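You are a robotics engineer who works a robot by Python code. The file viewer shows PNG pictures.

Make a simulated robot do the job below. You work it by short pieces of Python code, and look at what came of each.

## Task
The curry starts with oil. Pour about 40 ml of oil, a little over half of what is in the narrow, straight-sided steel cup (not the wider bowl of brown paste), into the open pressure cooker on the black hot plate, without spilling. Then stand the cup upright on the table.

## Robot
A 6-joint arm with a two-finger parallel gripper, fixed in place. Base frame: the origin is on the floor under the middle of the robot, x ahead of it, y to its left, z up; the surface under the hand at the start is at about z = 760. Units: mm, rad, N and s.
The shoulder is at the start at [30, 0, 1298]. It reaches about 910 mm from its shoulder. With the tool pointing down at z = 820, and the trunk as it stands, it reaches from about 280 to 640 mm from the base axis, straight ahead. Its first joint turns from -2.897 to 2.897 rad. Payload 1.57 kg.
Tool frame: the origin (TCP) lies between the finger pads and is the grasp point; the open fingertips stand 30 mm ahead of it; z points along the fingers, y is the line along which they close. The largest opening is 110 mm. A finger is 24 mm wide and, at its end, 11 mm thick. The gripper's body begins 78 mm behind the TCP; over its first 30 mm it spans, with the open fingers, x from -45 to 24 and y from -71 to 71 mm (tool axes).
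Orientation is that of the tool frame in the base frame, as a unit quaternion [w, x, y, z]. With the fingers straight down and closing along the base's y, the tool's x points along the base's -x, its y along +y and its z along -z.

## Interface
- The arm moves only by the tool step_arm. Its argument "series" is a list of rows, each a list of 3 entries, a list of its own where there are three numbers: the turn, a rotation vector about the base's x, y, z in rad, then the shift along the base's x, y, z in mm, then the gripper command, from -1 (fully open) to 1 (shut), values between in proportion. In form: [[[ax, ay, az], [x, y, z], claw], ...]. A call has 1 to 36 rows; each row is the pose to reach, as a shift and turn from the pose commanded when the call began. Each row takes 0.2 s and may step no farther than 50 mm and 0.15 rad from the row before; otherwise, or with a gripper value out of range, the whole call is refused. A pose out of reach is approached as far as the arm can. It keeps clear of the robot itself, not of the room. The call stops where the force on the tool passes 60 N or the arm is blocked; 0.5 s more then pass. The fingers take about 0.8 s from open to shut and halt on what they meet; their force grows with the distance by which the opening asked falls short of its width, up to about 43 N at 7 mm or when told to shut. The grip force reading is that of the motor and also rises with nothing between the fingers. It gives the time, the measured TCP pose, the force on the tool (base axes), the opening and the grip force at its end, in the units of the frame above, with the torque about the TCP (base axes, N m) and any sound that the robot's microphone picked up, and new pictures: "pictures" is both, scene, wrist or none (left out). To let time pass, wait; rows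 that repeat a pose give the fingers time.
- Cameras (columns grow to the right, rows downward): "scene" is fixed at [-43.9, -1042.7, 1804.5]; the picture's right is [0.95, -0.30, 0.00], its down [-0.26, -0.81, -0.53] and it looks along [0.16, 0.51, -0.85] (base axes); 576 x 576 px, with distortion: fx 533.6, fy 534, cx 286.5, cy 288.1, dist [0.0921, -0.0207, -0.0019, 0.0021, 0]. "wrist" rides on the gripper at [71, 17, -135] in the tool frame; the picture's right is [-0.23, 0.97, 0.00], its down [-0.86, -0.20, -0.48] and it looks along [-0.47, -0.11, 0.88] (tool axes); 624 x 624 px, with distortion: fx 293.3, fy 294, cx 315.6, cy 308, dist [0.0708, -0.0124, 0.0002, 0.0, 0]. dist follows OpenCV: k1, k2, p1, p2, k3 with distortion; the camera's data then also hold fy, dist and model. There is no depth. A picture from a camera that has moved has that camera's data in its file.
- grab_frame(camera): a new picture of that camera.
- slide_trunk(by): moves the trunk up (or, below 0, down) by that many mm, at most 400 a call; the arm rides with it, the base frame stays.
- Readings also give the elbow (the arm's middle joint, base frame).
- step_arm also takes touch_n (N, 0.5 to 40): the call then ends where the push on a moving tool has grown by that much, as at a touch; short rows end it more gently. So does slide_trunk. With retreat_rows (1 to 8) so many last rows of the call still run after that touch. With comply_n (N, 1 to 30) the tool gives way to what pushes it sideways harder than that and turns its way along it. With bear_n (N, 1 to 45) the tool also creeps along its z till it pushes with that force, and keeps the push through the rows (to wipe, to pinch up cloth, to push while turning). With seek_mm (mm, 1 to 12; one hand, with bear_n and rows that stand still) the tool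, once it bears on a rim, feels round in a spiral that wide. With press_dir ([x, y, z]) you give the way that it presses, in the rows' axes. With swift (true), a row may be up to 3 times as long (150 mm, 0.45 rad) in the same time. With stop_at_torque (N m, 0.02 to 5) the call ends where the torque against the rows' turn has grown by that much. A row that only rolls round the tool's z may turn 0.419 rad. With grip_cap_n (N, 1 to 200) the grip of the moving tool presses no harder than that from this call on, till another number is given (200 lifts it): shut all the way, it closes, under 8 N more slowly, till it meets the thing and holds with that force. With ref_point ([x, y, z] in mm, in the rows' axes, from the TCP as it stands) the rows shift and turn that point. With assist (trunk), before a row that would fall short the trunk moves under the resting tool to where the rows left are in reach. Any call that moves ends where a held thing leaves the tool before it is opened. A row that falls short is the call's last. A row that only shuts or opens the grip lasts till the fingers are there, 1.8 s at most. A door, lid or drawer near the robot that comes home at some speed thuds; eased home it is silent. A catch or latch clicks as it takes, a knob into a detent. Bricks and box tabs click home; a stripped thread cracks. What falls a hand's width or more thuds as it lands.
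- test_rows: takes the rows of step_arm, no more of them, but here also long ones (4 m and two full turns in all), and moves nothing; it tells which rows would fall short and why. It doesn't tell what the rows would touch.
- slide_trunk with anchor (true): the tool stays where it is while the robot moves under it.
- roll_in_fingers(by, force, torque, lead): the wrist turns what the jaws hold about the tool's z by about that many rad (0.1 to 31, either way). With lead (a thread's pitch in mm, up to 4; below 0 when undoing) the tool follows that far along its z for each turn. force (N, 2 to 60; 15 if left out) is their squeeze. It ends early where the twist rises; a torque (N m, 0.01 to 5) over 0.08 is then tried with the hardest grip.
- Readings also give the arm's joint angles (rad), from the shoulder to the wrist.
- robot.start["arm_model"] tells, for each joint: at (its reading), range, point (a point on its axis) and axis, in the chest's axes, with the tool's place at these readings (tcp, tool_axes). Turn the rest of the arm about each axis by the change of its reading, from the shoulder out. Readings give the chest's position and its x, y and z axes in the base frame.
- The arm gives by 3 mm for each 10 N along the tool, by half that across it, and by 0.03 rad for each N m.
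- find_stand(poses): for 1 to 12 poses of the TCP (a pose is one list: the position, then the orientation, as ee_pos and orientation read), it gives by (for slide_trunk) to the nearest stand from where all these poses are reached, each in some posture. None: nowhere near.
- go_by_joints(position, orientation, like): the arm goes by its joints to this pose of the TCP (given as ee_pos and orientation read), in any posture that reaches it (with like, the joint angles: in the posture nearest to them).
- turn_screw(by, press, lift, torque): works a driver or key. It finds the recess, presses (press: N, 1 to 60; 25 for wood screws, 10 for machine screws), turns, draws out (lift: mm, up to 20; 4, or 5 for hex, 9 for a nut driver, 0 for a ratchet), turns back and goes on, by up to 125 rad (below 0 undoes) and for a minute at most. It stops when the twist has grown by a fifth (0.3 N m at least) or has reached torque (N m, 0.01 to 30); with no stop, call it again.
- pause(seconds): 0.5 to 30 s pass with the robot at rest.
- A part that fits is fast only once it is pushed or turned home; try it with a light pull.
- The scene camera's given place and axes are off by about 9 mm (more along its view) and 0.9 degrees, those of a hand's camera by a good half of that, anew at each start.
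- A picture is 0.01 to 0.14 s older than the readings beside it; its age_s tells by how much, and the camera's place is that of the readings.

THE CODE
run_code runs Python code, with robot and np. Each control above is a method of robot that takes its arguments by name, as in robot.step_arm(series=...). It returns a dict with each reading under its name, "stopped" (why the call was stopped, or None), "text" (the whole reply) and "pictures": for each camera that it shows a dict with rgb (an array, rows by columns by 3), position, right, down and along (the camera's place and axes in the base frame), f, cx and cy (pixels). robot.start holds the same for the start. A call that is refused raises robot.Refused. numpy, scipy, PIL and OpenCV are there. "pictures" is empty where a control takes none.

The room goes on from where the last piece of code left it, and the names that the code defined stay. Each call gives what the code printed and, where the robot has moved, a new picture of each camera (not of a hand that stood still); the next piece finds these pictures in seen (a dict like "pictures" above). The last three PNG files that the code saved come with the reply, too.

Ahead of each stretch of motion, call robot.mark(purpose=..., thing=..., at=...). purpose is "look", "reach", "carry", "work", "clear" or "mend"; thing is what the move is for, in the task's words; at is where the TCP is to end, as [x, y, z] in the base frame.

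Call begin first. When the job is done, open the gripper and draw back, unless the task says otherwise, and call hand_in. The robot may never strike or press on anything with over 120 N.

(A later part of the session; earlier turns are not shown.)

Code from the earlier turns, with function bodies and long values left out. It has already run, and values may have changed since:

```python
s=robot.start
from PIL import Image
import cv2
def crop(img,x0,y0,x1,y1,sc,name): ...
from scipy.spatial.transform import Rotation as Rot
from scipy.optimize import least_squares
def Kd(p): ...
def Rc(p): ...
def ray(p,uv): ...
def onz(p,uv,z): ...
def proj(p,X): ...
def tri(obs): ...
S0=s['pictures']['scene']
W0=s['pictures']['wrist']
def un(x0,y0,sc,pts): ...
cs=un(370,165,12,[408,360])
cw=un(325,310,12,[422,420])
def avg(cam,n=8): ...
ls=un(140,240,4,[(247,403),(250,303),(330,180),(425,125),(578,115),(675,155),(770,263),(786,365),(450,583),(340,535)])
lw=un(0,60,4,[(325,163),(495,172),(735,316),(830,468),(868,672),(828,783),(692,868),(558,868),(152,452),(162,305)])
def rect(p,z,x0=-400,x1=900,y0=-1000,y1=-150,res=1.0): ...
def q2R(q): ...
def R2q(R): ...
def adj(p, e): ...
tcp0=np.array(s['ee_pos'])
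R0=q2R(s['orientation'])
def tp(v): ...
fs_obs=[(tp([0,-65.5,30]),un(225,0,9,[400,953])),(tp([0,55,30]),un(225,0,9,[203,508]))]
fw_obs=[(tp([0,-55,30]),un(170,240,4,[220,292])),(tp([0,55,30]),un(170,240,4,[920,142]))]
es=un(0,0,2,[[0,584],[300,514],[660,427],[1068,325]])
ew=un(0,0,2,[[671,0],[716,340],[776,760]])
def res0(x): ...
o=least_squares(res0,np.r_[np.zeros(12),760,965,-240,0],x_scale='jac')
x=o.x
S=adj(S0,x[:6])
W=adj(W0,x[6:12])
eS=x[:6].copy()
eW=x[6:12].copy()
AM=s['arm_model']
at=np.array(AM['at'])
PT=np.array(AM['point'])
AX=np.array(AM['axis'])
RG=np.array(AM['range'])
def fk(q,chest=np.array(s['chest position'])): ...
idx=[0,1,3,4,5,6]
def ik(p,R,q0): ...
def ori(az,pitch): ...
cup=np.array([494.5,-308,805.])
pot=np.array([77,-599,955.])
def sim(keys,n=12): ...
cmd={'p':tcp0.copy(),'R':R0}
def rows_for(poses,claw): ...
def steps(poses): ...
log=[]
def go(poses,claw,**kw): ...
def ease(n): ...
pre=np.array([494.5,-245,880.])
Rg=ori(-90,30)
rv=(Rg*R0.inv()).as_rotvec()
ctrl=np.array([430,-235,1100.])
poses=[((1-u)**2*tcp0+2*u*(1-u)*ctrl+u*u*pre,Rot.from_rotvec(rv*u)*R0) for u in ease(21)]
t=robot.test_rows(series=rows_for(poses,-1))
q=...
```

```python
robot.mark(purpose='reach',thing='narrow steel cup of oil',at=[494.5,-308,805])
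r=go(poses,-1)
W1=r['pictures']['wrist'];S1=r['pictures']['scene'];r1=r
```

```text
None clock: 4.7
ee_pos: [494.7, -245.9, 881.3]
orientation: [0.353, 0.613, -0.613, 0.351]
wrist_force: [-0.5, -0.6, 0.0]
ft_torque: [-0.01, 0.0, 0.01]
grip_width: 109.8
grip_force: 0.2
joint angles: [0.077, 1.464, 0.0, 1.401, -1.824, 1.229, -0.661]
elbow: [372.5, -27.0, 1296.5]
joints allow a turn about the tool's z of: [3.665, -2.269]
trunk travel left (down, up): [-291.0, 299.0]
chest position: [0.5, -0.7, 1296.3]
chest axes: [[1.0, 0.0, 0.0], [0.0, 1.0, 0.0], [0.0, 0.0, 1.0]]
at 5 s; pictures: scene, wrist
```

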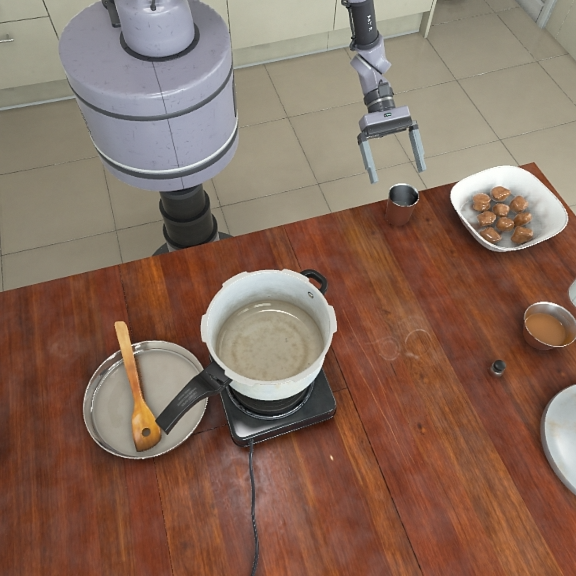

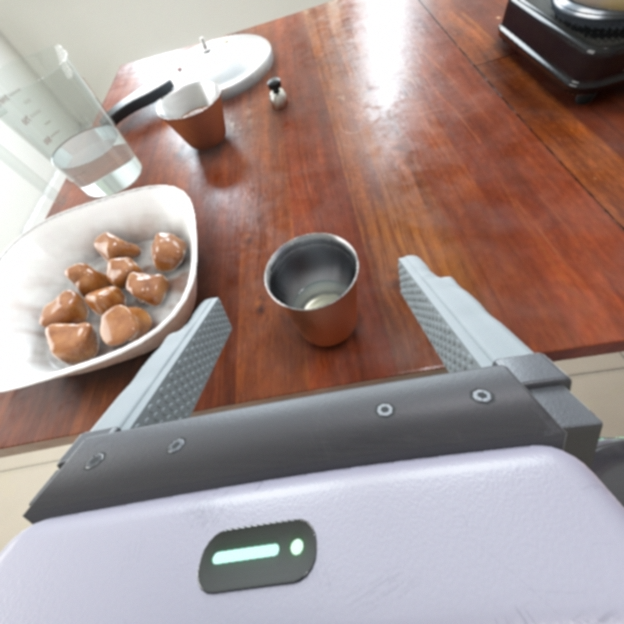

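```python
W1,_=avg('wrist',6);S1,_=avg('scene',6)
crop(W1['rgb'],250,222,380,357,8,'a.png')
crop(S1['rgb'],345,110,445,235,8,'b.png')
Wa=adj(W1,eW);Sa=adj(S1,eS)
Image.fromarray(np.vstack([rect(Wa,760,100,900,-900,-200),rect(Sa,760,100,900,-900,-200)])).save('c.png')
```

```text
at 5 s; pictures: a.png, b.png, c.png
```

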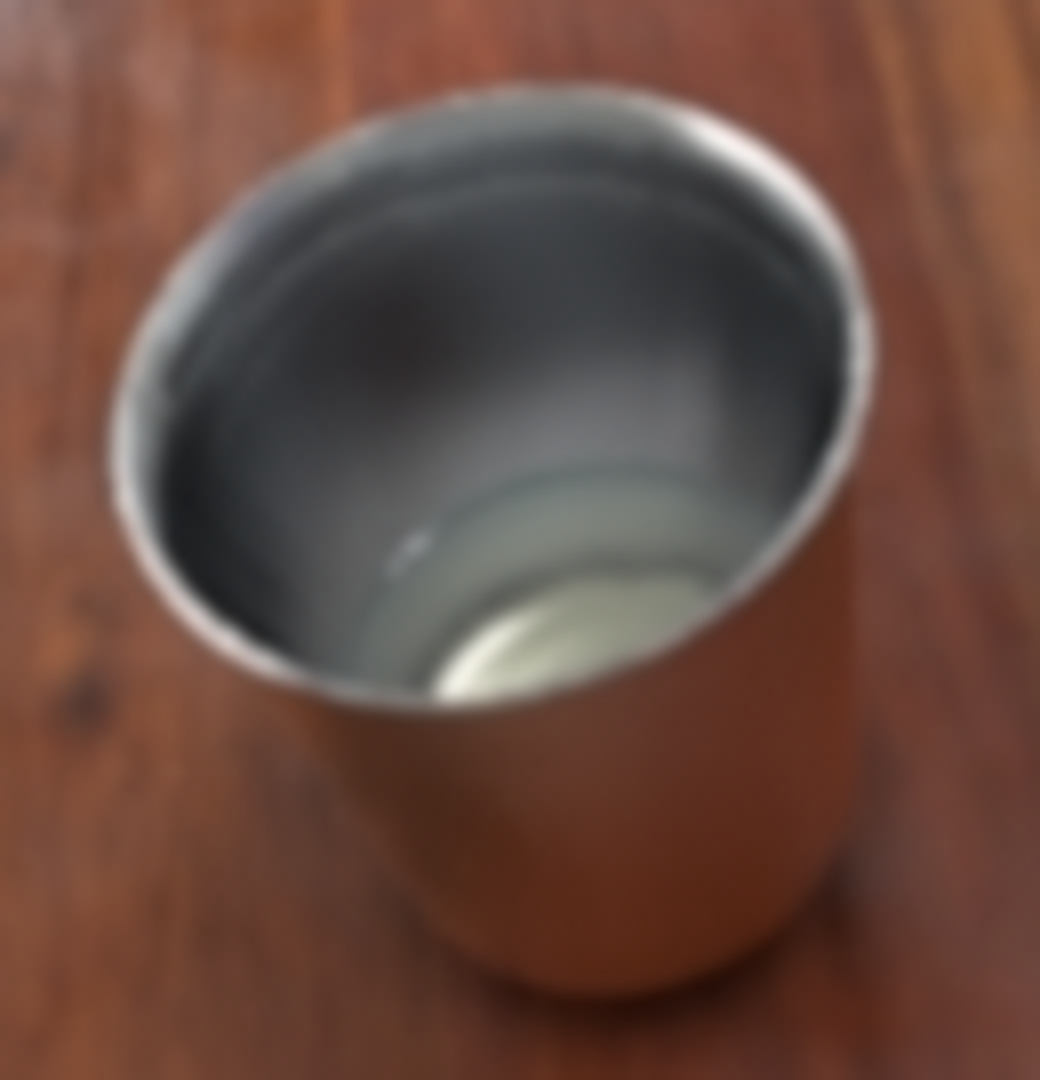

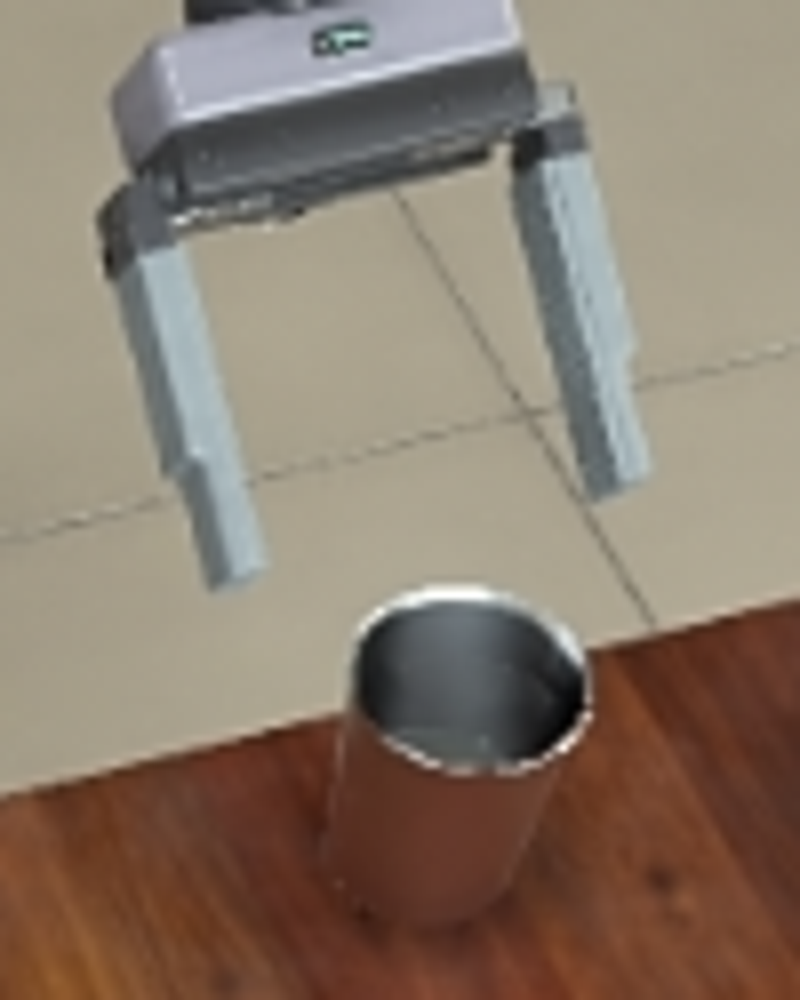

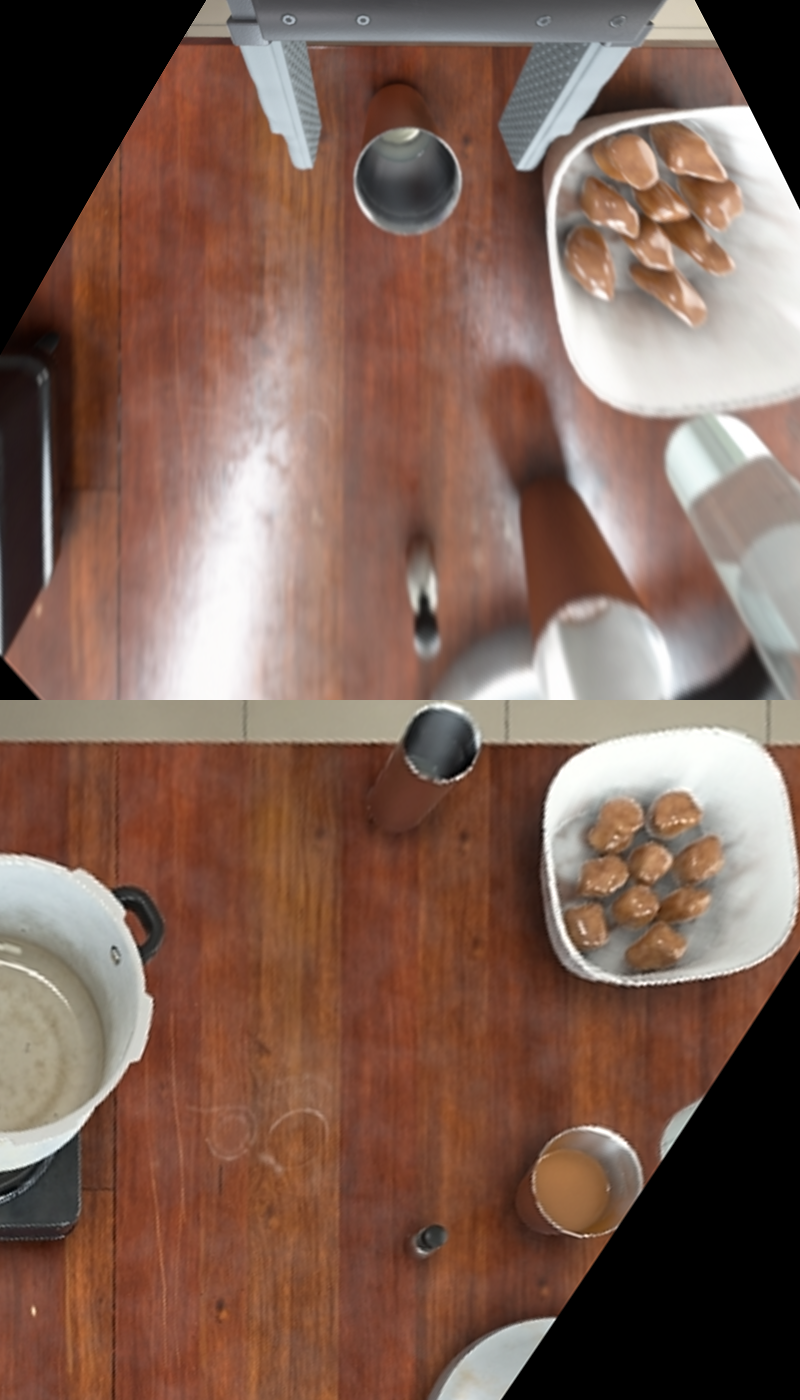

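```python
def rp(p,pts,x0,y1): return proj(p,[[x0+a,y1-b,760] for a,b in pts])
m_w1=rp(Wa,[(468,140),(120,492),(39,610)],100,-200);m_s1=rp(Sa,[(464,136),(113,490),(34,611)],100,-200)
m_w0=rp(W,[(820,183),(722,660),(974,302)],-400,-150);m_s0=rp(Sa,[(321,134),(220,610),(475,253)],100,-200)
tcp1=np.array(r1['ee_pos']);R1=q2R(r1['orientation'])
fs1=[(tcp1+R1.apply([0,60.3,30]),un(345,110,8,[240,581])),(tcp1+R1.apply([0,-60.3,30]),un(345,110,8,[622,490.5]))]
rimW1=un(250,222,8,[(110,450),(130,355),(200,245),(300,160),(420,103),(560,83),(680,100),(790,165),(855,260),(873,350),(855,460),(790,560),(690,640),(560,695),(430,716),(310,698),(200,645),(130,555)])
rimS=un(345,110,8,[(349,665),(370,615),(445,585),(520,603),(575,650),(592,700),(565,750),(500,775),(430,765),(370,722)])
rimW0=un(325,310,12,[[232,420],[610,420],[422,265],[422,578]])
baseW1=un(250,222,8,[(450,935),(520,982),(600,1000),(690,985),(770,940),(830,865)])
oilW1=un(250,222,8,[(352,655),(385,580),(440,520),(520,478),(600,464),(690,477),(760,510)])
botW1=un(250,222,8,[(418,680),(450,625),(520,580),(600,560),(670,558),(725,575)])
def circ(p,uv,c,z,rad): return np.linalg.norm(onz(p,uv,z)[:,:2]-c,axis=1)-rad
def res1(x):
    r=list(res0(x));S=adj(S0,x[:6]);W=adj(W0,x[6:12]);V=adj(W1,x[6:12]);zt=x[12]
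    for a,b,sg in zip(m_w1,m_s1,(1,2.5,3)): r+=list((onz(V,a,zt)-onz(S,b,zt))[0,:2]/sg)
    for a,b in zip(m_w0,m_s0): r+=list((onz(W,a,zt)-onz(S,b,zt))[0,:2]/2.5)
    for X,uv in fs1: r+=list((proj(S,X)[0]-uv)/0.6)
    c=x[16:18];z=x[18];rad=x[19]
    r+=list(circ(V,rimW1,c,z,rad+.3)/0.5)+list(circ(S,rimS,c,z,rad+.8)/1.5)+list(circ(W,rimW0,c,z,rad+1.5)/1.5)
    return np.array(r)
o=least_squares(res1,np.r_[x,494,-308,844,36],x_scale='jac');x1=o.x;print(x1,o.fun.round(1))
print('sd',np.sqrt(np.diag(np.linalg.inv(o.jac.T@o.jac))))
eS=x1[:6];eW=x1[6:12];V=adj(W1,eW);c=x1[16:18]
print('base r',circ(V,baseW1,c,x1[12]+1,0))
for nm,uv in(('oil',oilW1),('bot',botW1),('base',baseW1)):
    o=least_squares(lambda v:circ(V,uv,c,v[0],v[1]),[780,28]);print(nm,o.x,o.fun)
for z in (780,785,790,795): print(z,circ(V,oilW1,c,z,0))
for z in (760,763,766,770): print(z,circ(V,botW1,c,z,0))
# silhouettes
for uv in un(250,222,8,[(290,710),(345,800),(400,880),(858,520),(858,650),(856,780)]):
    d=ray(V,uv)[0];t=(c-V['position'][:2])@d[:2]/(d[:2]@d[:2]);P=V['position']+t*d;print('sil z %.1f r %.1f'%(P[2],np.linalg.norm(P[:2]-c)))
Sx=adj(S0,eS);Wx=adj(W0,eW)
L=np.array([tri([(Sx,a),(Wx,b)])[0] for a,b in zip(ls,lw)])
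o=least_squares(lambda v:np.linalg.norm(L[:,:2]-v[:2],axis=1)-v[2],[77,-599,120]);print('pot',o.x,L[:,2].mean())
```

```text
[   4.518   -2.703    0.66    -0.007    0.011   -0.003    3.035   -4.771   -2.766    0.004    0.002    0.     758.659  953.763 -243.582   -0.003  496.29
 -308.421  843.795   36.106] [ 0.9 -0.5  0.1 -0.8  1.2 -0.4  1.  -1.6 -0.6  0.8  0.3  0.1 -0.3 -0.4  0.3 -0.3 -0.3 -0.5 -1.5 -0.1  0.4  0.3  0.  -0.3 -0.8 -0.3 -0.2 -0.   0.6  0.1  0.3
 -0.3  1.1 -0.6 -0.1 -0.3  0.   0.2 -1.4 -0.6 -1.2 -0.6 -0.2 -0.4 -0.5 -0.3 -0.1  0.7  0.7 -0.1  0.9 -1.7  1.6 -0.4  0.7  0.5 -0.6  0.9  0.6  0.  -0.7  0.7
 -0.4  0.8 -1.1  0.4  0.2 -0.3 -1.  -0.6  0.5  0.7  1.1  0.1 -0.5 -0.4  0.5  0.3 -0.2 -0.5  0.2  0.2  1.   0.8 -1.2 -0.2  0.2 -1.2 -1.7 -0.5  0.1  0.1 -0.5
 -1.4  0.2  0.3  0.3  0.6]
sd [3.039 3.387 4.02  0.003 0.003 0.003 0.977 0.931 1.473 0.002 0.002 0.003 1.012 1.544 1.924 0.004 0.745 0.794 0.92  0.26 ]
base r [27.822 27.388 27.302 26.999 26.985 27.247]
oil [791.472  27.357] [-0.28  -0.244  0.087  0.1   -0.011 -0.094  0.442]
bot [774.184  25.906] [-0.334  0.641  0.039 -0.499  0.051  0.102]
base [761.858  28.013] [ 0.062  0.036  0.196 -0.01  -0.118 -0.166]
780 [32.235 34.268 35.81  36.256 35.751 34.334 33.055]
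785 [29.829 31.07  32.141 32.422 32.068 31.169 30.613]
790 [27.662 27.991 28.506 28.587 28.415 28.128 28.4  ]
795 [25.792 25.077 24.919 24.752 24.805 25.259 26.474]
760 [33.179 35.623 35.879 35.17  34.819 33.545]
763 [31.484 33.668 33.775 33.097 32.902 31.862]
766 [29.828 31.728 31.673 31.027 31.004 30.221]
770 [27.694 29.173 28.872 28.275 28.51  28.107]
sil z 811.4 r 30.9
sil z 790.7 r 30.5
sil z 768.5 r 29.5
sil z 811.7 r 32.7
sil z 785.6 r 30.8
sil z 754.3 r 28.2
pot [  78.249 -600.68   122.136] 953.6324948900343
at 5 s; pictures: none, as the robot has not moved
```

```python
g=np.array([496.2,-308.0,802.])
p0=cmd['p'].copy()
poses=[(p0+(g-p0)*u,Rg) for u in ease(8)]
robot.mark(purpose='reach',thing='narrow steel cup of oil',at=g.tolist())
r2=go(poses,-1)
W2,_=avg('wrist',6);S2,_=avg('scene',6)
V2=adj(W2,eW)
def ring(c,z,rad,n=36):
    a=np.linspace(0,2*np.pi,n,endpoint=False);return np.c_[c[0]+rad*np.cos(a),c[1]+rad*np.sin(a),np.full(n,z)]
def show(p,box,sc,sets,name,gam=1):
    x0,y0,x1_,y1_=box
    im=np.array(Image.fromarray(p['rgb'][y0:y1_,x0:x1_]).resize(((x1_-x0)*sc,(y1_-y0)*sc),Image.BICUBIC))
    if gam!=1: im=(255*(im/255.)**gam).astype(np.uint8)
    for P,col in sets:
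        for uv in proj(p,P):
            q=(uv-[x0,y0]+.5)*sc-.5;cv2.circle(im,(int(round(q[0])),int(round(q[1]))),2,col,-1)
    Image.fromarray(im).save(name)
show(V2,(200,160,430,400),5,[(ring(c,843.8,36.1),(255,0,0)),(ring(c,788.5,29.5),(255,255,0))],'a.png')
```

```text
None clock: 6.6
ee_pos: [496.8, -308.6, 803.1]
orientation: [0.353, 0.613, -0.613, 0.351]
wrist_force: [-0.5, 0.6, 1.1]
ft_torque: [-0.02, -0.01, 0.03]
grip_width: 109.8
grip_force: 0.0
joint angles: [0.208, 1.726, 0.0, 1.063, -1.885, 1.185, -0.742]
elbow: [355.3, -68.0, 1208.4]
joints allow a turn about the tool's z of: [3.665, -2.269]
trunk travel left (down, up): [-291.0, 299.0]
chest position: [0.5, -0.7, 1296.3]
chest axes: [[1.0, 0.0, 0.0], [0.0, 1.0, 0.0], [0.0, 0.0, 1.0]]
at 7 s; pictures: scene, wrist, a.png
```

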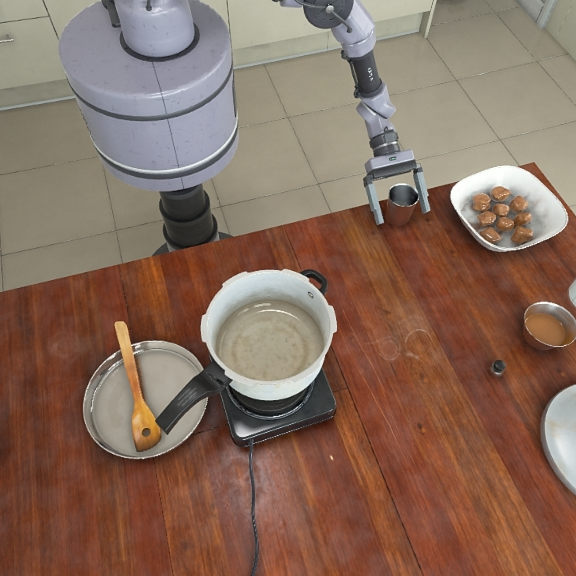

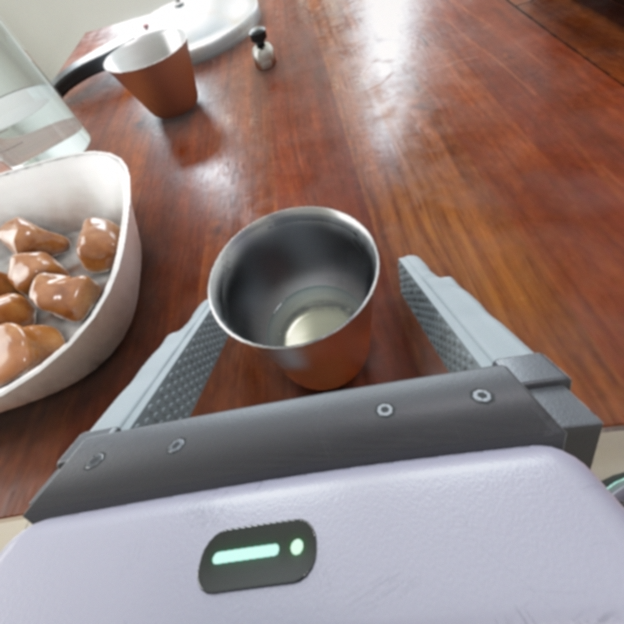

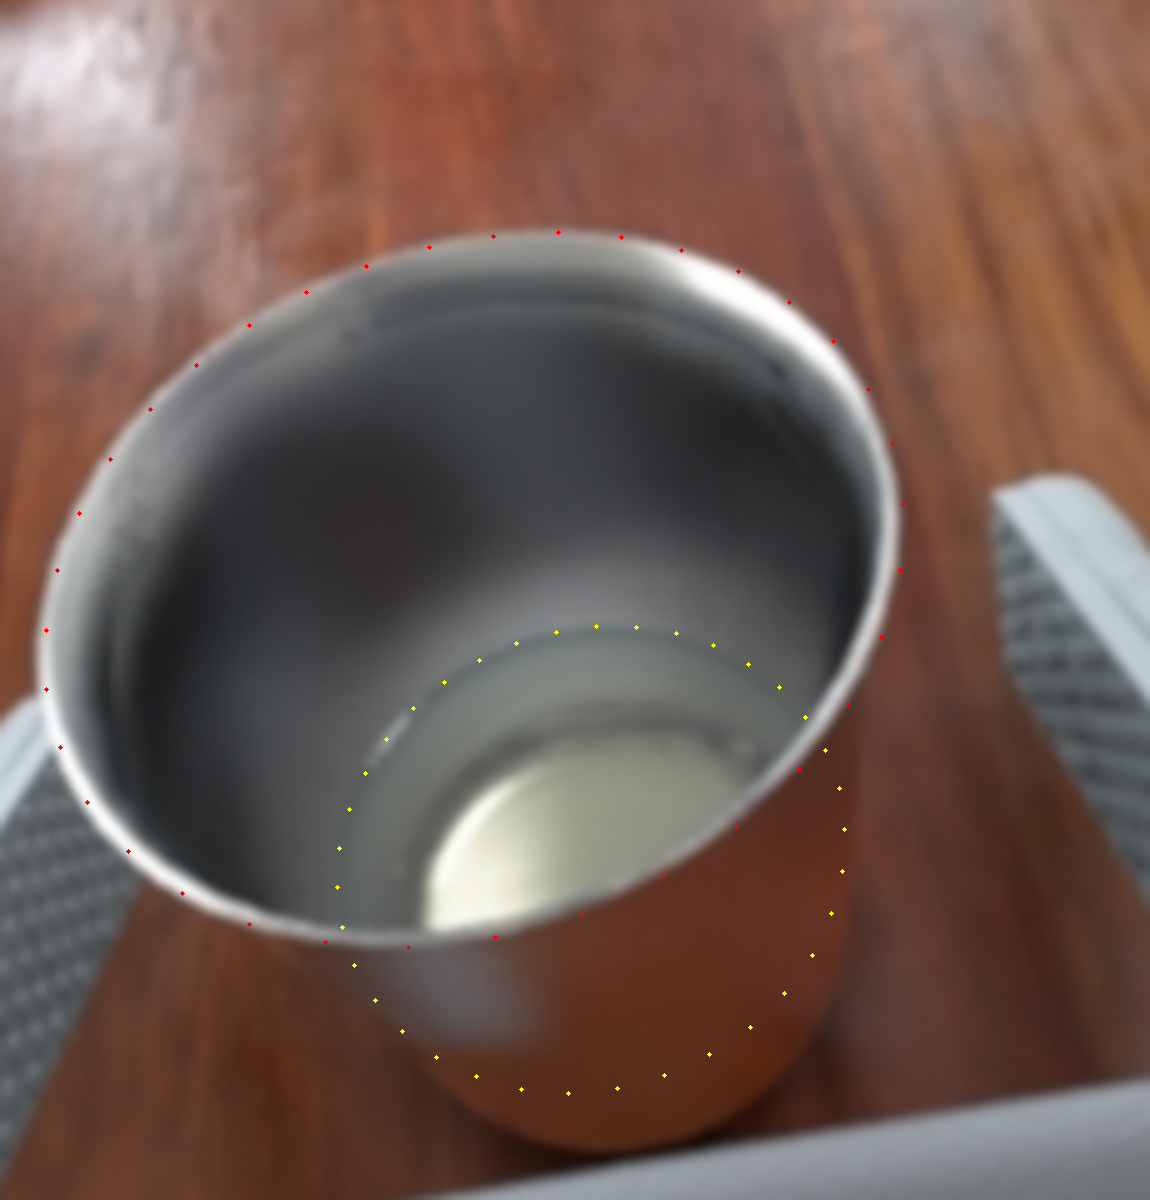

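```python
r3=go([(g,Rg)],1,grip_cap_n=30)
W3,_=avg('wrist',6);V3=adj(W3,eW)
show(V3,(200,190,400,400),5,[(ring(c,843.8,36.1),(255,0,0))],'a.png')
im=W2['rgb'][270:360,260:375].astype(float)
im=np.clip((im-50)/(150-50),0,1)*255
Image.fromarray(im.astype(np.uint8)).resize((1150,900),Image.BICUBIC).save('b.png')
```

```text
None clock: 9.1
ee_pos: [498.3, -308.6, 801.2]
orientation: [0.353, 0.614, -0.612, 0.353]
wrist_force: [-0.3, 0.3, -1.3]
mean force: [0.15, 0.02, 0.1]
ft_torque: [0.0, -0.01, -0.05]
grip_width: 65.2
grip_force: 25.5
joint angles: [0.208, 1.726, 0.0, 1.059, -1.885, 1.183, -0.742]
elbow: [355.3, -68.0, 1208.4]
joints allow a turn about the tool's z of: [3.665, -2.269]
trunk travel left (down, up): [-291.0, 299.0]
chest position: [0.5, -0.7, 1296.3]
chest axes: [[1.0, 0.0, 0.0], [0.0, 1.0, 0.0], [0.0, 0.0, 1.0]]
at 9 s; pictures: scene, wrist, a.png, b.png
```

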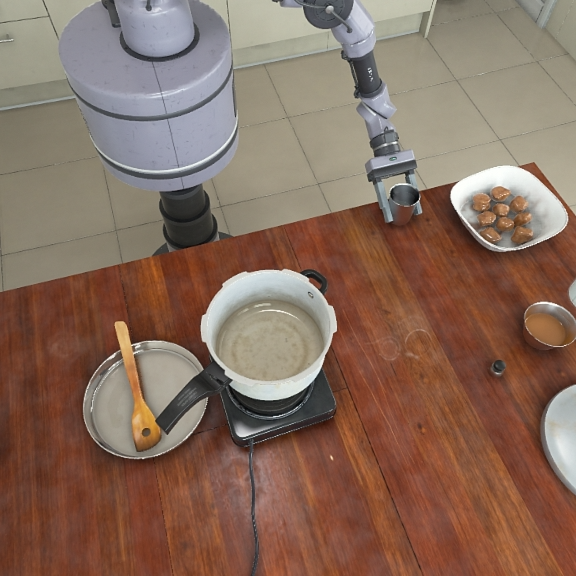

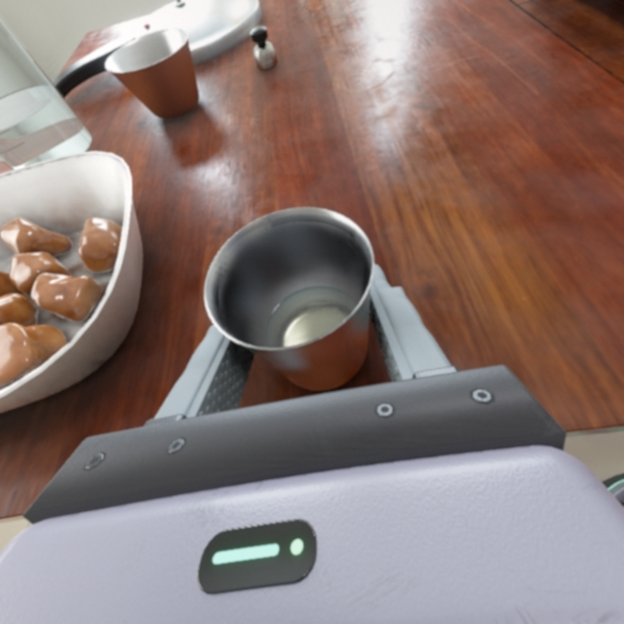

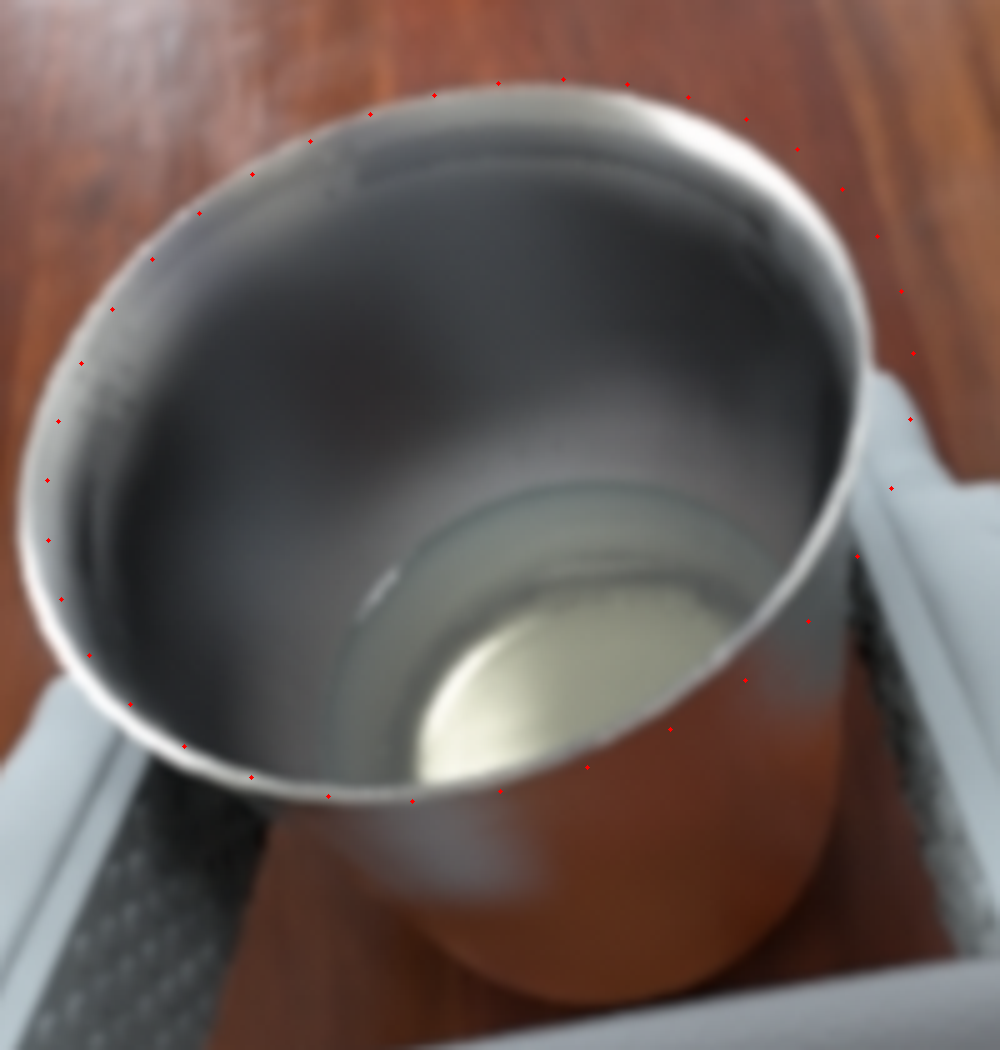

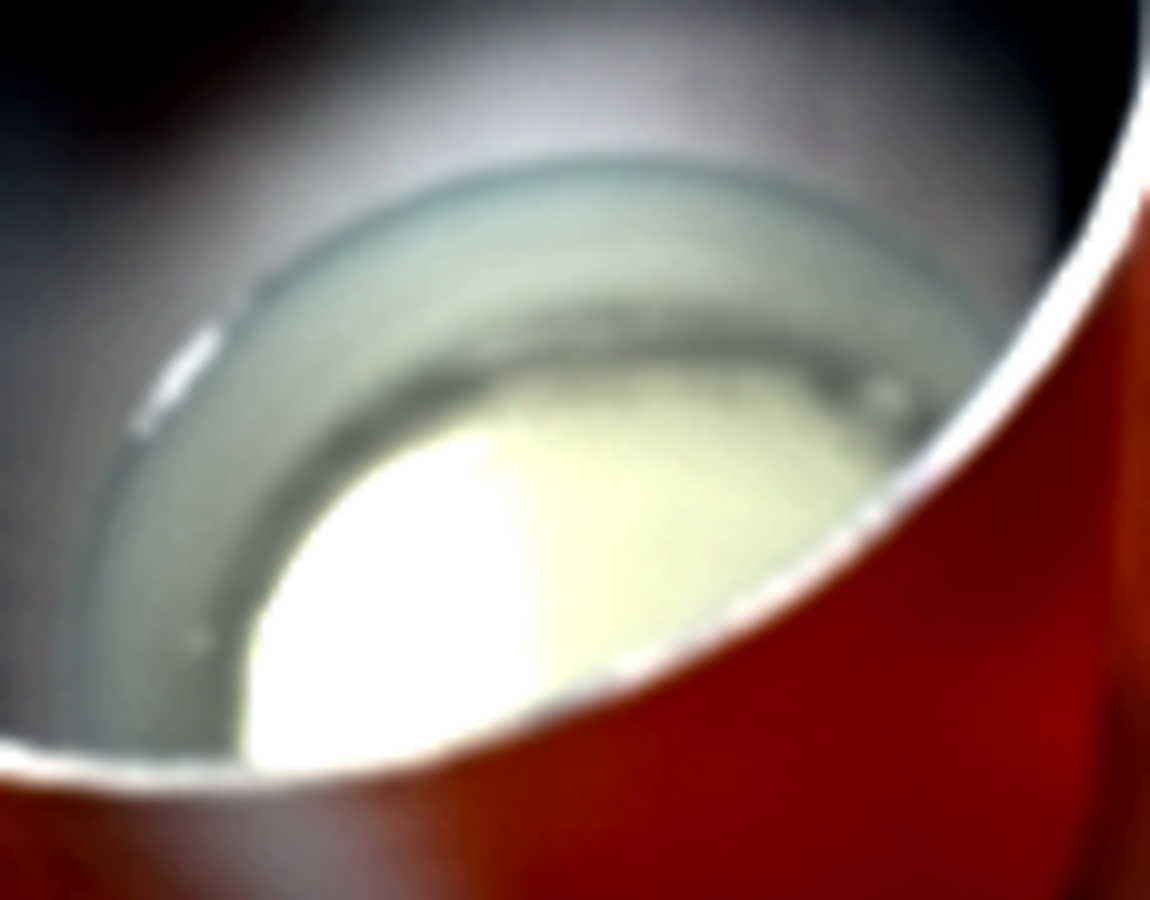

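```python
pot=np.array([78.2,-600.7,954.]);AZ=-160
d=np.array([np.cos(np.radians(AZ)),np.sin(np.radians(AZ)),0]);up=np.array([0,0,1.])
def pour_pose(th):
    # TCP pose for a cup tilt th (deg); the lip ends 15 mm past the cooker's middle, at rim height
    t=np.radians(th);u=np.clip(th/58,0,1);u=u*u*(3-2*u)*0.5+0.5*u
    lip=pot+15*d+up*((1078-954)*(1-u)+12*u)
    return lip-35*(np.cos(t)*d-np.sin(t)*up)-43*(np.sin(t)*d+np.cos(t)*up),ori(AZ,30+th)
over=pour_pose(0)[0];print(over)
B=[g,g+[0,0,215],np.array([400,-500,1050.]),over]
def carry(u):
    p=(1-u)**3*B[0]+3*u*(1-u)**2*B[1]+3*u*u*(1-u)*B[2]+u**3*B[3]
    w=np.clip((u-0.1)/0.9,0,1)**1.5
    return p,ori(-90+(AZ+90)*w,30)
poses=[carry(u) for u in ease(28)]
print(steps(poses))
for p,R in poses[::2]: print(p.round(),round(np.linalg.norm(p[:2]-pot[:2])))
t=robot.test_rows(series=rows_for(poses+[pour_pose(a) for a in (15,30,45,58,70,80,88)],1));print(t['text'])
if t['text'].startswith('every row') and steps(poses)[0]<50:
    robot.mark(purpose='carry',thing='narrow steel cup of oil, to over the pressure cooker',at=over.tolist())
    r4=go(poses,1)
    W4,_=avg('wrist',6);S4,_=avg('scene',4)
    crop(W4['rgb'],195,195,395,400,5,'a.png')
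```

```text
[  96.994 -593.86  1035.   ]
(np.float64(34.17448753058617), 0.08228926798881174)
[ 496. -308.  804.] 510
[ 496. -309.  822.] 510
[ 494. -312.  853.] 506
[ 489. -321.  890.] 497
[ 477. -338.  929.] 478
[ 458. -364.  964.] 448
[ 429. -397.  993.] 405
[ 389. -435. 1014.] 352
[ 340. -475. 1028.] 290
[ 283. -512. 1035.] 223
[ 224. -544. 1038.] 157
[ 169. -568. 1038.] 97
[ 125. -585. 1036.] 50
[ 100. -593. 1035.] 24
every row is in reach
None clock: 15.2
ee_pos: [96.7, -595.2, 1034.4]
orientation: [-0.491, -0.151, 0.854, -0.085]
wrist_force: [-1.4, 0.0, -1.5]
ft_torque: [0.03, 0.03, 0.04]
grip_width: 65.2
grip_force: 25.5
joint angles: [1.101, 1.286, 0.0, 1.086, -1.557, 1.524, -1.255]
elbow: [184.4, -302.4, 1358.7]
joints allow a turn about the tool's z of: [4.189, -1.745]
trunk travel left (down, up): [-291.0, 299.0]
chest position: [0.5, -0.9, 1296.3]
chest axes: [[1.0, 0.0, 0.0], [0.0, 1.0, 0.0002], [0.0, -0.0002, 1.0]]
at 15 s; pictures: scene, wrist, a.png
```

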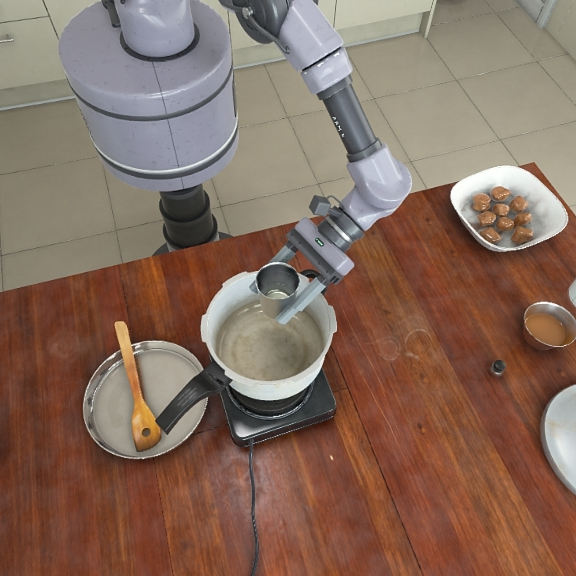

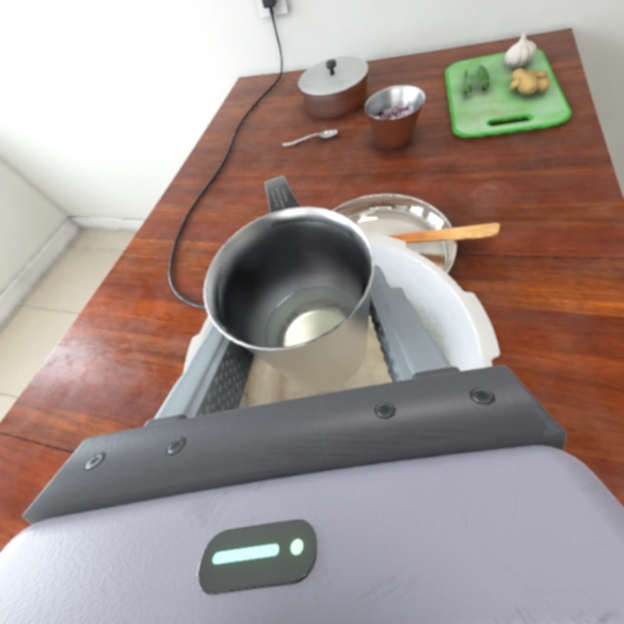

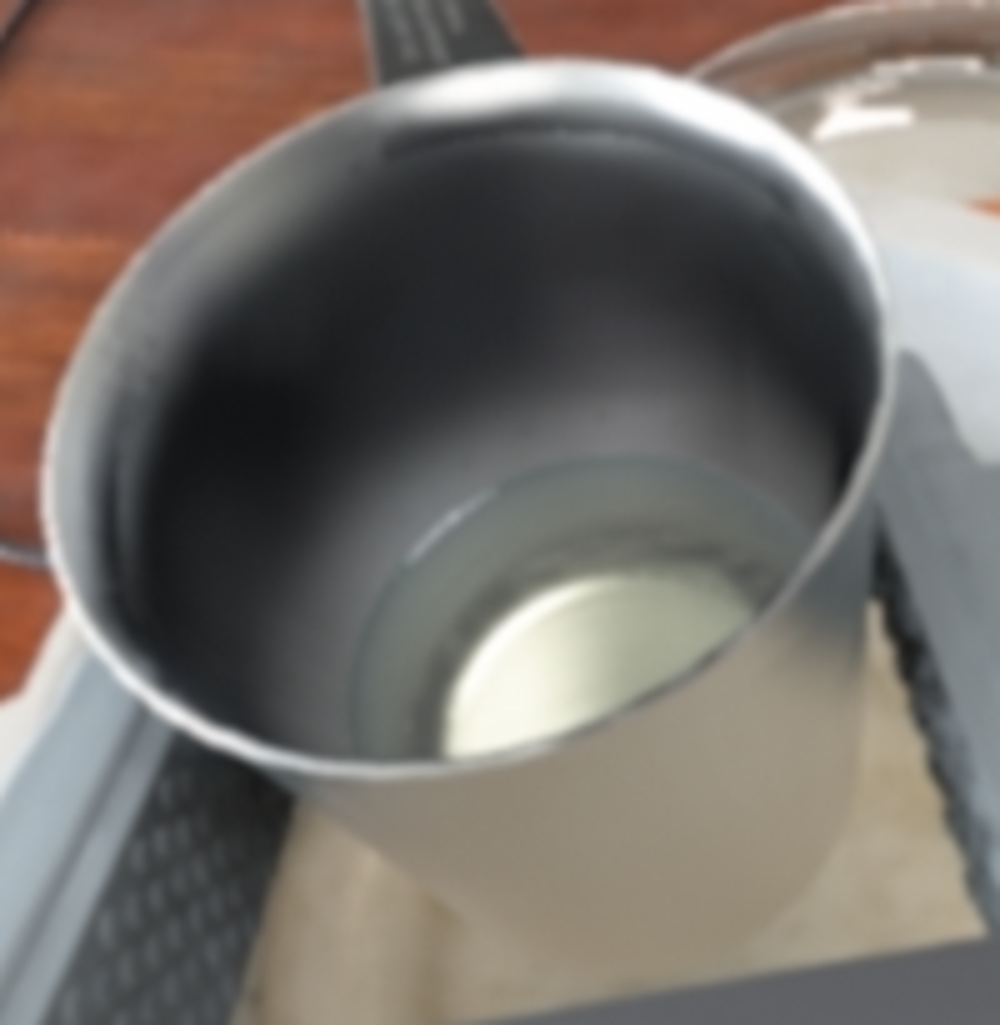

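```python
robot.mark(purpose='look',thing='weight of the oil cup before pouring',at=over.tolist())
w0=robot.pause(seconds=3);print(w0['text'])
V4=adj(W4,eW)
# upright on the table (W2)
rim2=un(200,160,5,[(36,660),(55,545),(110,443),(200,355),(310,286),(430,243),(560,230),(680,250),(790,305),(865,392),(900,510),(878,635),(795,765),(660,872),(495,935),(400,948),(250,928),(125,855),(55,750)])
base2=un(200,160,5,[(430,1075),(490,1122),(550,1147),(610,1153),(680,1142),(750,1105),(805,1045),(840,970)])
oil2=un(260,270,10,[(62,700),(85,560),(140,420),(260,280),(420,190),(600,150),(750,170),(880,235),(980,330)])
o=least_squares(lambda v:np.r_[circ(V2,rim2,v[:2],v[2],v[3]+.2),circ(V,rimW1,v[:2],v[2],v[3]+.3)],[496,-308,844,36]);print('rim',o.x,o.fun.round(1))
o=least_squares(lambda v:circ(V2,rim2,v[:2],843.8,v[2]),[496,-308,36]);c2=o.x[:2];print('rim2',o.x,o.fun.round(1))
for nm,uv,z0 in(('base',base2,761),('oil',oil2,788)):
    o=least_squares(lambda v:circ(V2,uv,c2,v[0],v[1]),[z0,28]);print(nm,o.x,o.fun.round(2))
    o=least_squares(lambda v:circ(V2,uv,v[:2],z0,v[2]),[496,-308,28]);print(nm,'free',o.x,o.fun.round(2))
# in the hand (W3)
rim3=un(200,190,5,[(17,520),(40,395),(95,297),(180,210),(290,140),(410,97),(530,83),(650,102),(760,160),(838,250),(872,370),(850,490),(770,620),(640,725),(480,788),(370,802),(230,783),(105,712),(38,612)])
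base3=un(200,190,5,[(420,925),(480,972),(540,998),(600,1004),(670,993),(740,955),(795,895),(830,820)])
o=least_squares(lambda v:circ(V3,rim3,v[:2],843.8,v[2]),[496,-308,36]);print('rim3',o.x,o.fun.round(1))
o=least_squares(lambda v:circ(V3,base3,v[:2],761,v[2]),[496,-308,28]);print('base3',o.x,o.fun.round(1))
print(W2['position'],W3['position'],W2['along'],W3['along'])
crop(S4['rgb'],240,245,340,335,10,'b.png')
```

```text
clock: 18.2
ee_pos: [96.6, -595.0, 1034.2]
orientation: [-0.491, -0.151, 0.854, -0.085]
wrist_force: [0.5, -0.7, -1.3]
mean force: [0.09, 0.09, -1.23]
ft_torque: [0.02, 0.0, -0.02]
grip_width: 65.2
grip_force: 25.1
joint angles: [1.101, 1.286, 0.0, 1.087, -1.557, 1.522, -1.253]
elbow: [184.4, -302.4, 1358.7]
trunk travel left (down, up): [-291.0, 299.0]
chest position: [0.5, -0.8, 1296.3]
chest axes: [[1.0, 0.0, 0.0], [0.0, 1.0, 0.0001], [0.0, -0.0001, 1.0]]
rim [ 496.479 -308.079  844.387   35.951] [ 0.2  0.4  0.5  0.1  0.   0.1 -0.  -0.3 -0.3 -0.3 -0.2 -0.2 -0.4 -0.4 -0.3 -0.1 -0.  -0.1 -0.1 -0.2 -0.4 -0.8 -0.5  0.1  0.3  0.6  0.2  0.   0.1  0.6  0.5
  0.2 -0.1  0.2  0.1  0.4  0.2]
rim2 [ 496.866 -308.74    36.301] [-0.   0.2  0.3 -0.1 -0.1  0.  -0.  -0.1 -0.  -0.   0.2  0.1 -0.  -0.1 -0.1  0.1  0.1 -0.1 -0.2]
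base [765.683  29.736] [ 0.26 -0.12  0.07  0.1   0.24  0.07 -0.33 -0.3 ]
base free [ 497.612 -310.528   30.242] [ 0.19 -0.26 -0.07 -0.01  0.19  0.11 -0.17  0.02]
oil [789.248  28.789] [ 0.75 -0.17 -0.09  0.03 -0.08  0.25  0.04 -0.36 -0.38]
oil free [ 497.248 -309.329   29.06 ] [ 0.51 -0.38 -0.25 -0.04 -0.06  0.36  0.21 -0.16 -0.18]
rim3 [ 499.178 -308.84    35.911] [-0.1 -0.1  0.   0.1  0.2  0.3  0.3 -0.1 -0.5 -0.4  0.   0.1  0.2  0.2  0.1  0.1  0.  -0.1 -0.3]
base3 [ 499.562 -311.152   30.028] [ 0.2 -0.3 -0.   0.   0.2  0.1 -0.2  0. ]
[ 481.4 -226.6  932.2] [ 481.6 -227.2  931.1] [ 0.105 -0.524 -0.845] [ 0.108 -0.526 -0.844]
at 18 s; pictures: scene, wrist, b.png
```

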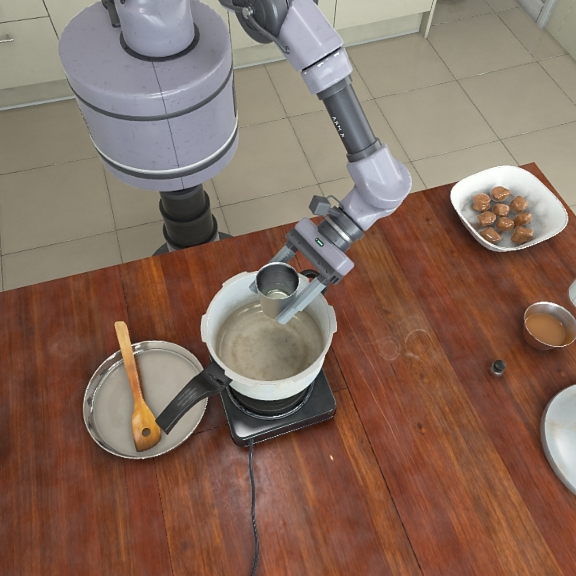

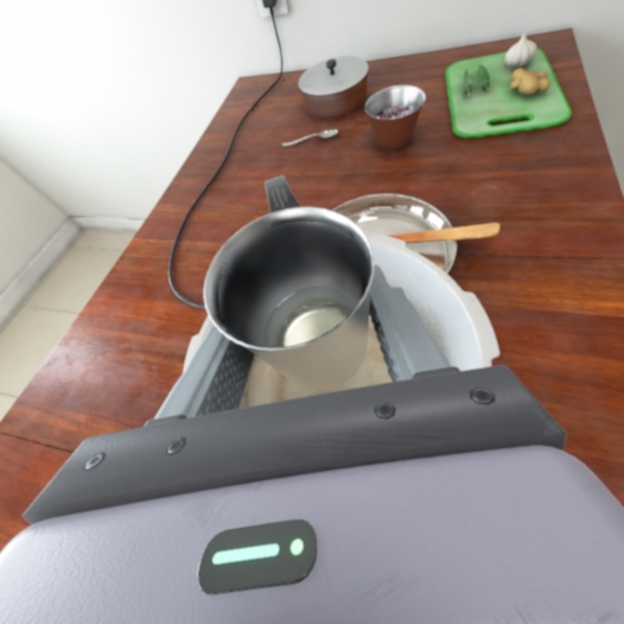

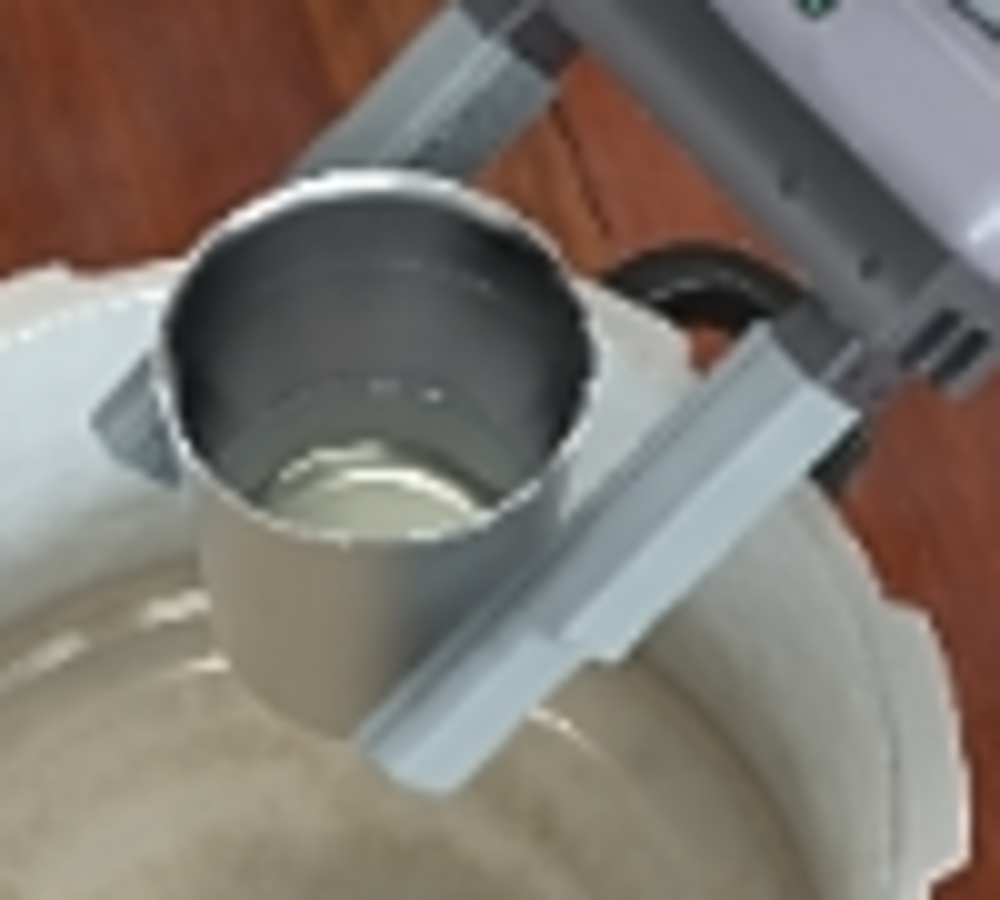

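```python
def vol(prof,th,level):
    # volume under the plane  z cos - x sin = level ; z from the inner floor, x toward the lip
    zs=np.linspace(prof[0][0],prof[-1][0],800);r=np.interp(zs,*np.array(prof).T);t=np.radians(max(th,1e-3))
    dd=np.clip((zs*np.cos(t)-level)/np.sin(t)/r,-1,1)
    A=r*r*(np.arccos(dd)-dd*np.sqrt(1-dd*dd));return float(np.sum((A[1:]+A[:-1])/2*np.diff(zs))/1000)
def cap(prof,th,head=0):
    t=np.radians(th);return vol(prof,th,max(z*np.cos(t)-r*np.sin(t) for z,r in prof[-2:])+head)
from scipy.optimize import brentq
profs={'A':[(0,25),(1.5,27.5),(4.5,28.9),(77.5,32.9),(83.5,35.3)],
'B':[(0,24),(1.5,26.5),(4.5,27.8),(76,32),(82,34.5)],
'C':[(0,28),(40,30.4),(82,33)],
'D':[(0,27),(40,30),(80,33.2)]}
for k,p in profs.items():
    h=p[-1][0]-(843.8-(787.6 if k=='A' else 788.8));V0=vol(p,0,h)
    print(k,'V0 %.1f'%V0,[ 'head %.1f: start %.1f, 40ml %.1f'%(hd,brentq(lambda a:cap(p,a,hd)-V0,30,85),brentq(lambda a:cap(p,a,hd)-V0+40,30,86)) for hd in(0,1,2)])
    print([ (a,round(V0-cap(p,a),1)) for a in (64,66,68,70,72,74)])
```

```text
A V0 73.3 ['head 0.0: start 59.8, 40ml 70.1', 'head 1.0: start 60.9, 40ml 71.4', 'head 2.0: start 61.9, 40ml 72.7']
[(64, 18.0), (66, 25.9), (68, 33.4), (70, 39.7), (72, 45.5), (74, 50.9)]
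B V0 67.3 ['head 0.0: start 59.8, 40ml 71.3', 'head 1.0: start 60.9, 40ml 72.6', 'head 2.0: start 62.0, 40ml 73.9']
[(64, 16.7), (66, 24.1), (68, 30.8), (70, 36.5), (72, 41.9), (74, 47.0)]
C V0 70.5 ['head 0.0: start 61.3, 40ml 72.1', 'head 1.0: start 62.4, 40ml 73.3', 'head 2.0: start 63.5, 40ml 74.5']
[(64, 11.1), (66, 18.8), (68, 26.2), (70, 33.1), (72, 39.7), (74, 45.8)]
D V0 61.3 ['head 0.0: start 61.6, 40ml 73.7', 'head 1.0: start 62.8, 40ml 74.9', 'head 2.0: start 63.9, 40ml 76.2']
[(64, 9.0), (66, 16.1), (68, 22.9), (70, 29.2), (72, 35.2), (74, 40.7)]
at 18 s; pictures: none, as the robot has not moved
```

```python
robot.mark(purpose='work',thing='pour about 40 ml of oil from the steel cup into the pressure cooker',at=pour_pose(72)[0].tolist())
poses=[pour_pose(58*u) for u in ease(15)];print(steps(poses))
r5=go(poses,1)
def tilt(r):
    z=q2R(r['orientation']).apply([0,0,1]);return np.degrees(np.arctan2(-z[2],z@d))-pitch3
R3=q2R(r3['orientation']);z3=R3.apply([0,0,1]);pitch3=np.degrees(np.arcsin(-z3[2]));print(pitch3,tilt(r4),tilt(r5))
W5,_=avg('wrist',5);V5=adj(W5,eW)
# cup frame tied to the hand camera: origin at rim centre
C3=np.array([499.2,-308.85,843.8]);F3=np.array([[0,-1,0],[1,0,0],[0,0,1.]]).T
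def cupframe(Vx):
    M=Rc(Vx)@Rc(V3).T;return Vx['position']+M@(C3-V3['position']),M@F3
def oil_line(Vx,prof,Vol,n=48):
    O,F=cupframe(Vx);nz=F.T@up;th=np.degrees(np.arccos(np.clip(nz[2],-1,1)));H=prof[-1][0]
    lv=brentq(lambda l:vol(prof,th,l)-Vol,-40,100);P=[]
    pr=np.array([(0,0)]+list(prof),float);ss=np.linspace(0,len(pr)-1,2000);zz=np.interp(ss,range(len(pr)),pr[:,0]);rr=np.interp(ss,range(len(pr)),pr[:,1])
    for a in np.linspace(-np.pi,np.pi,n,endpoint=False):
        Q=np.c_[rr*np.cos(a),rr*np.sin(a),zz];f=Q@nz-lv
        for i in np.where(f[1:]*f[:-1]<0)[0]: P.append(O+F@(Q[i]-[0,0,H]))
    return np.array(P),th
P,th=oil_line(V5,profs['A'],73.3);print(th)
show(V5,(195,195,395,370),6,[(P,(255,255,0))],'a.png',0.7)
show(V5,(195,195,395,370),6,[],'b.png',0.7)
```

```text
(np.float64(8.997236375870239), 0.10107912758364777)
None clock: 21.5
ee_pos: [115.4, -589.0, 972.3]
orientation: [-0.018, -0.174, 0.985, -0.003]
wrist_force: [-0.3, 0.4, -1.8]
ft_torque: [-0.01, 0.02, -0.05]
grip_width: 65.2
grip_force: 25.1
joint angles: [1.41, 1.175, 0.0, 1.112, -0.312, 0.993, -1.993]
elbow: [82.0, -326.0, 1398.5]
joints allow a turn about the tool's z of: [4.887, -0.873]
trunk travel left (down, up): [-291.0, 299.0]
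chest position: [0.3, -0.9, 1296.3]
chest axes: [[1.0, 0.0, 0.0002], [0.0, 1.0, 0.0002], [-0.0002, -0.0002, 1.0]]
30.12853382556238 0.10988038524241617 57.78120789247661
57.820198108004256
at 22 s; pictures: scene, wrist, a.png, b.png
```

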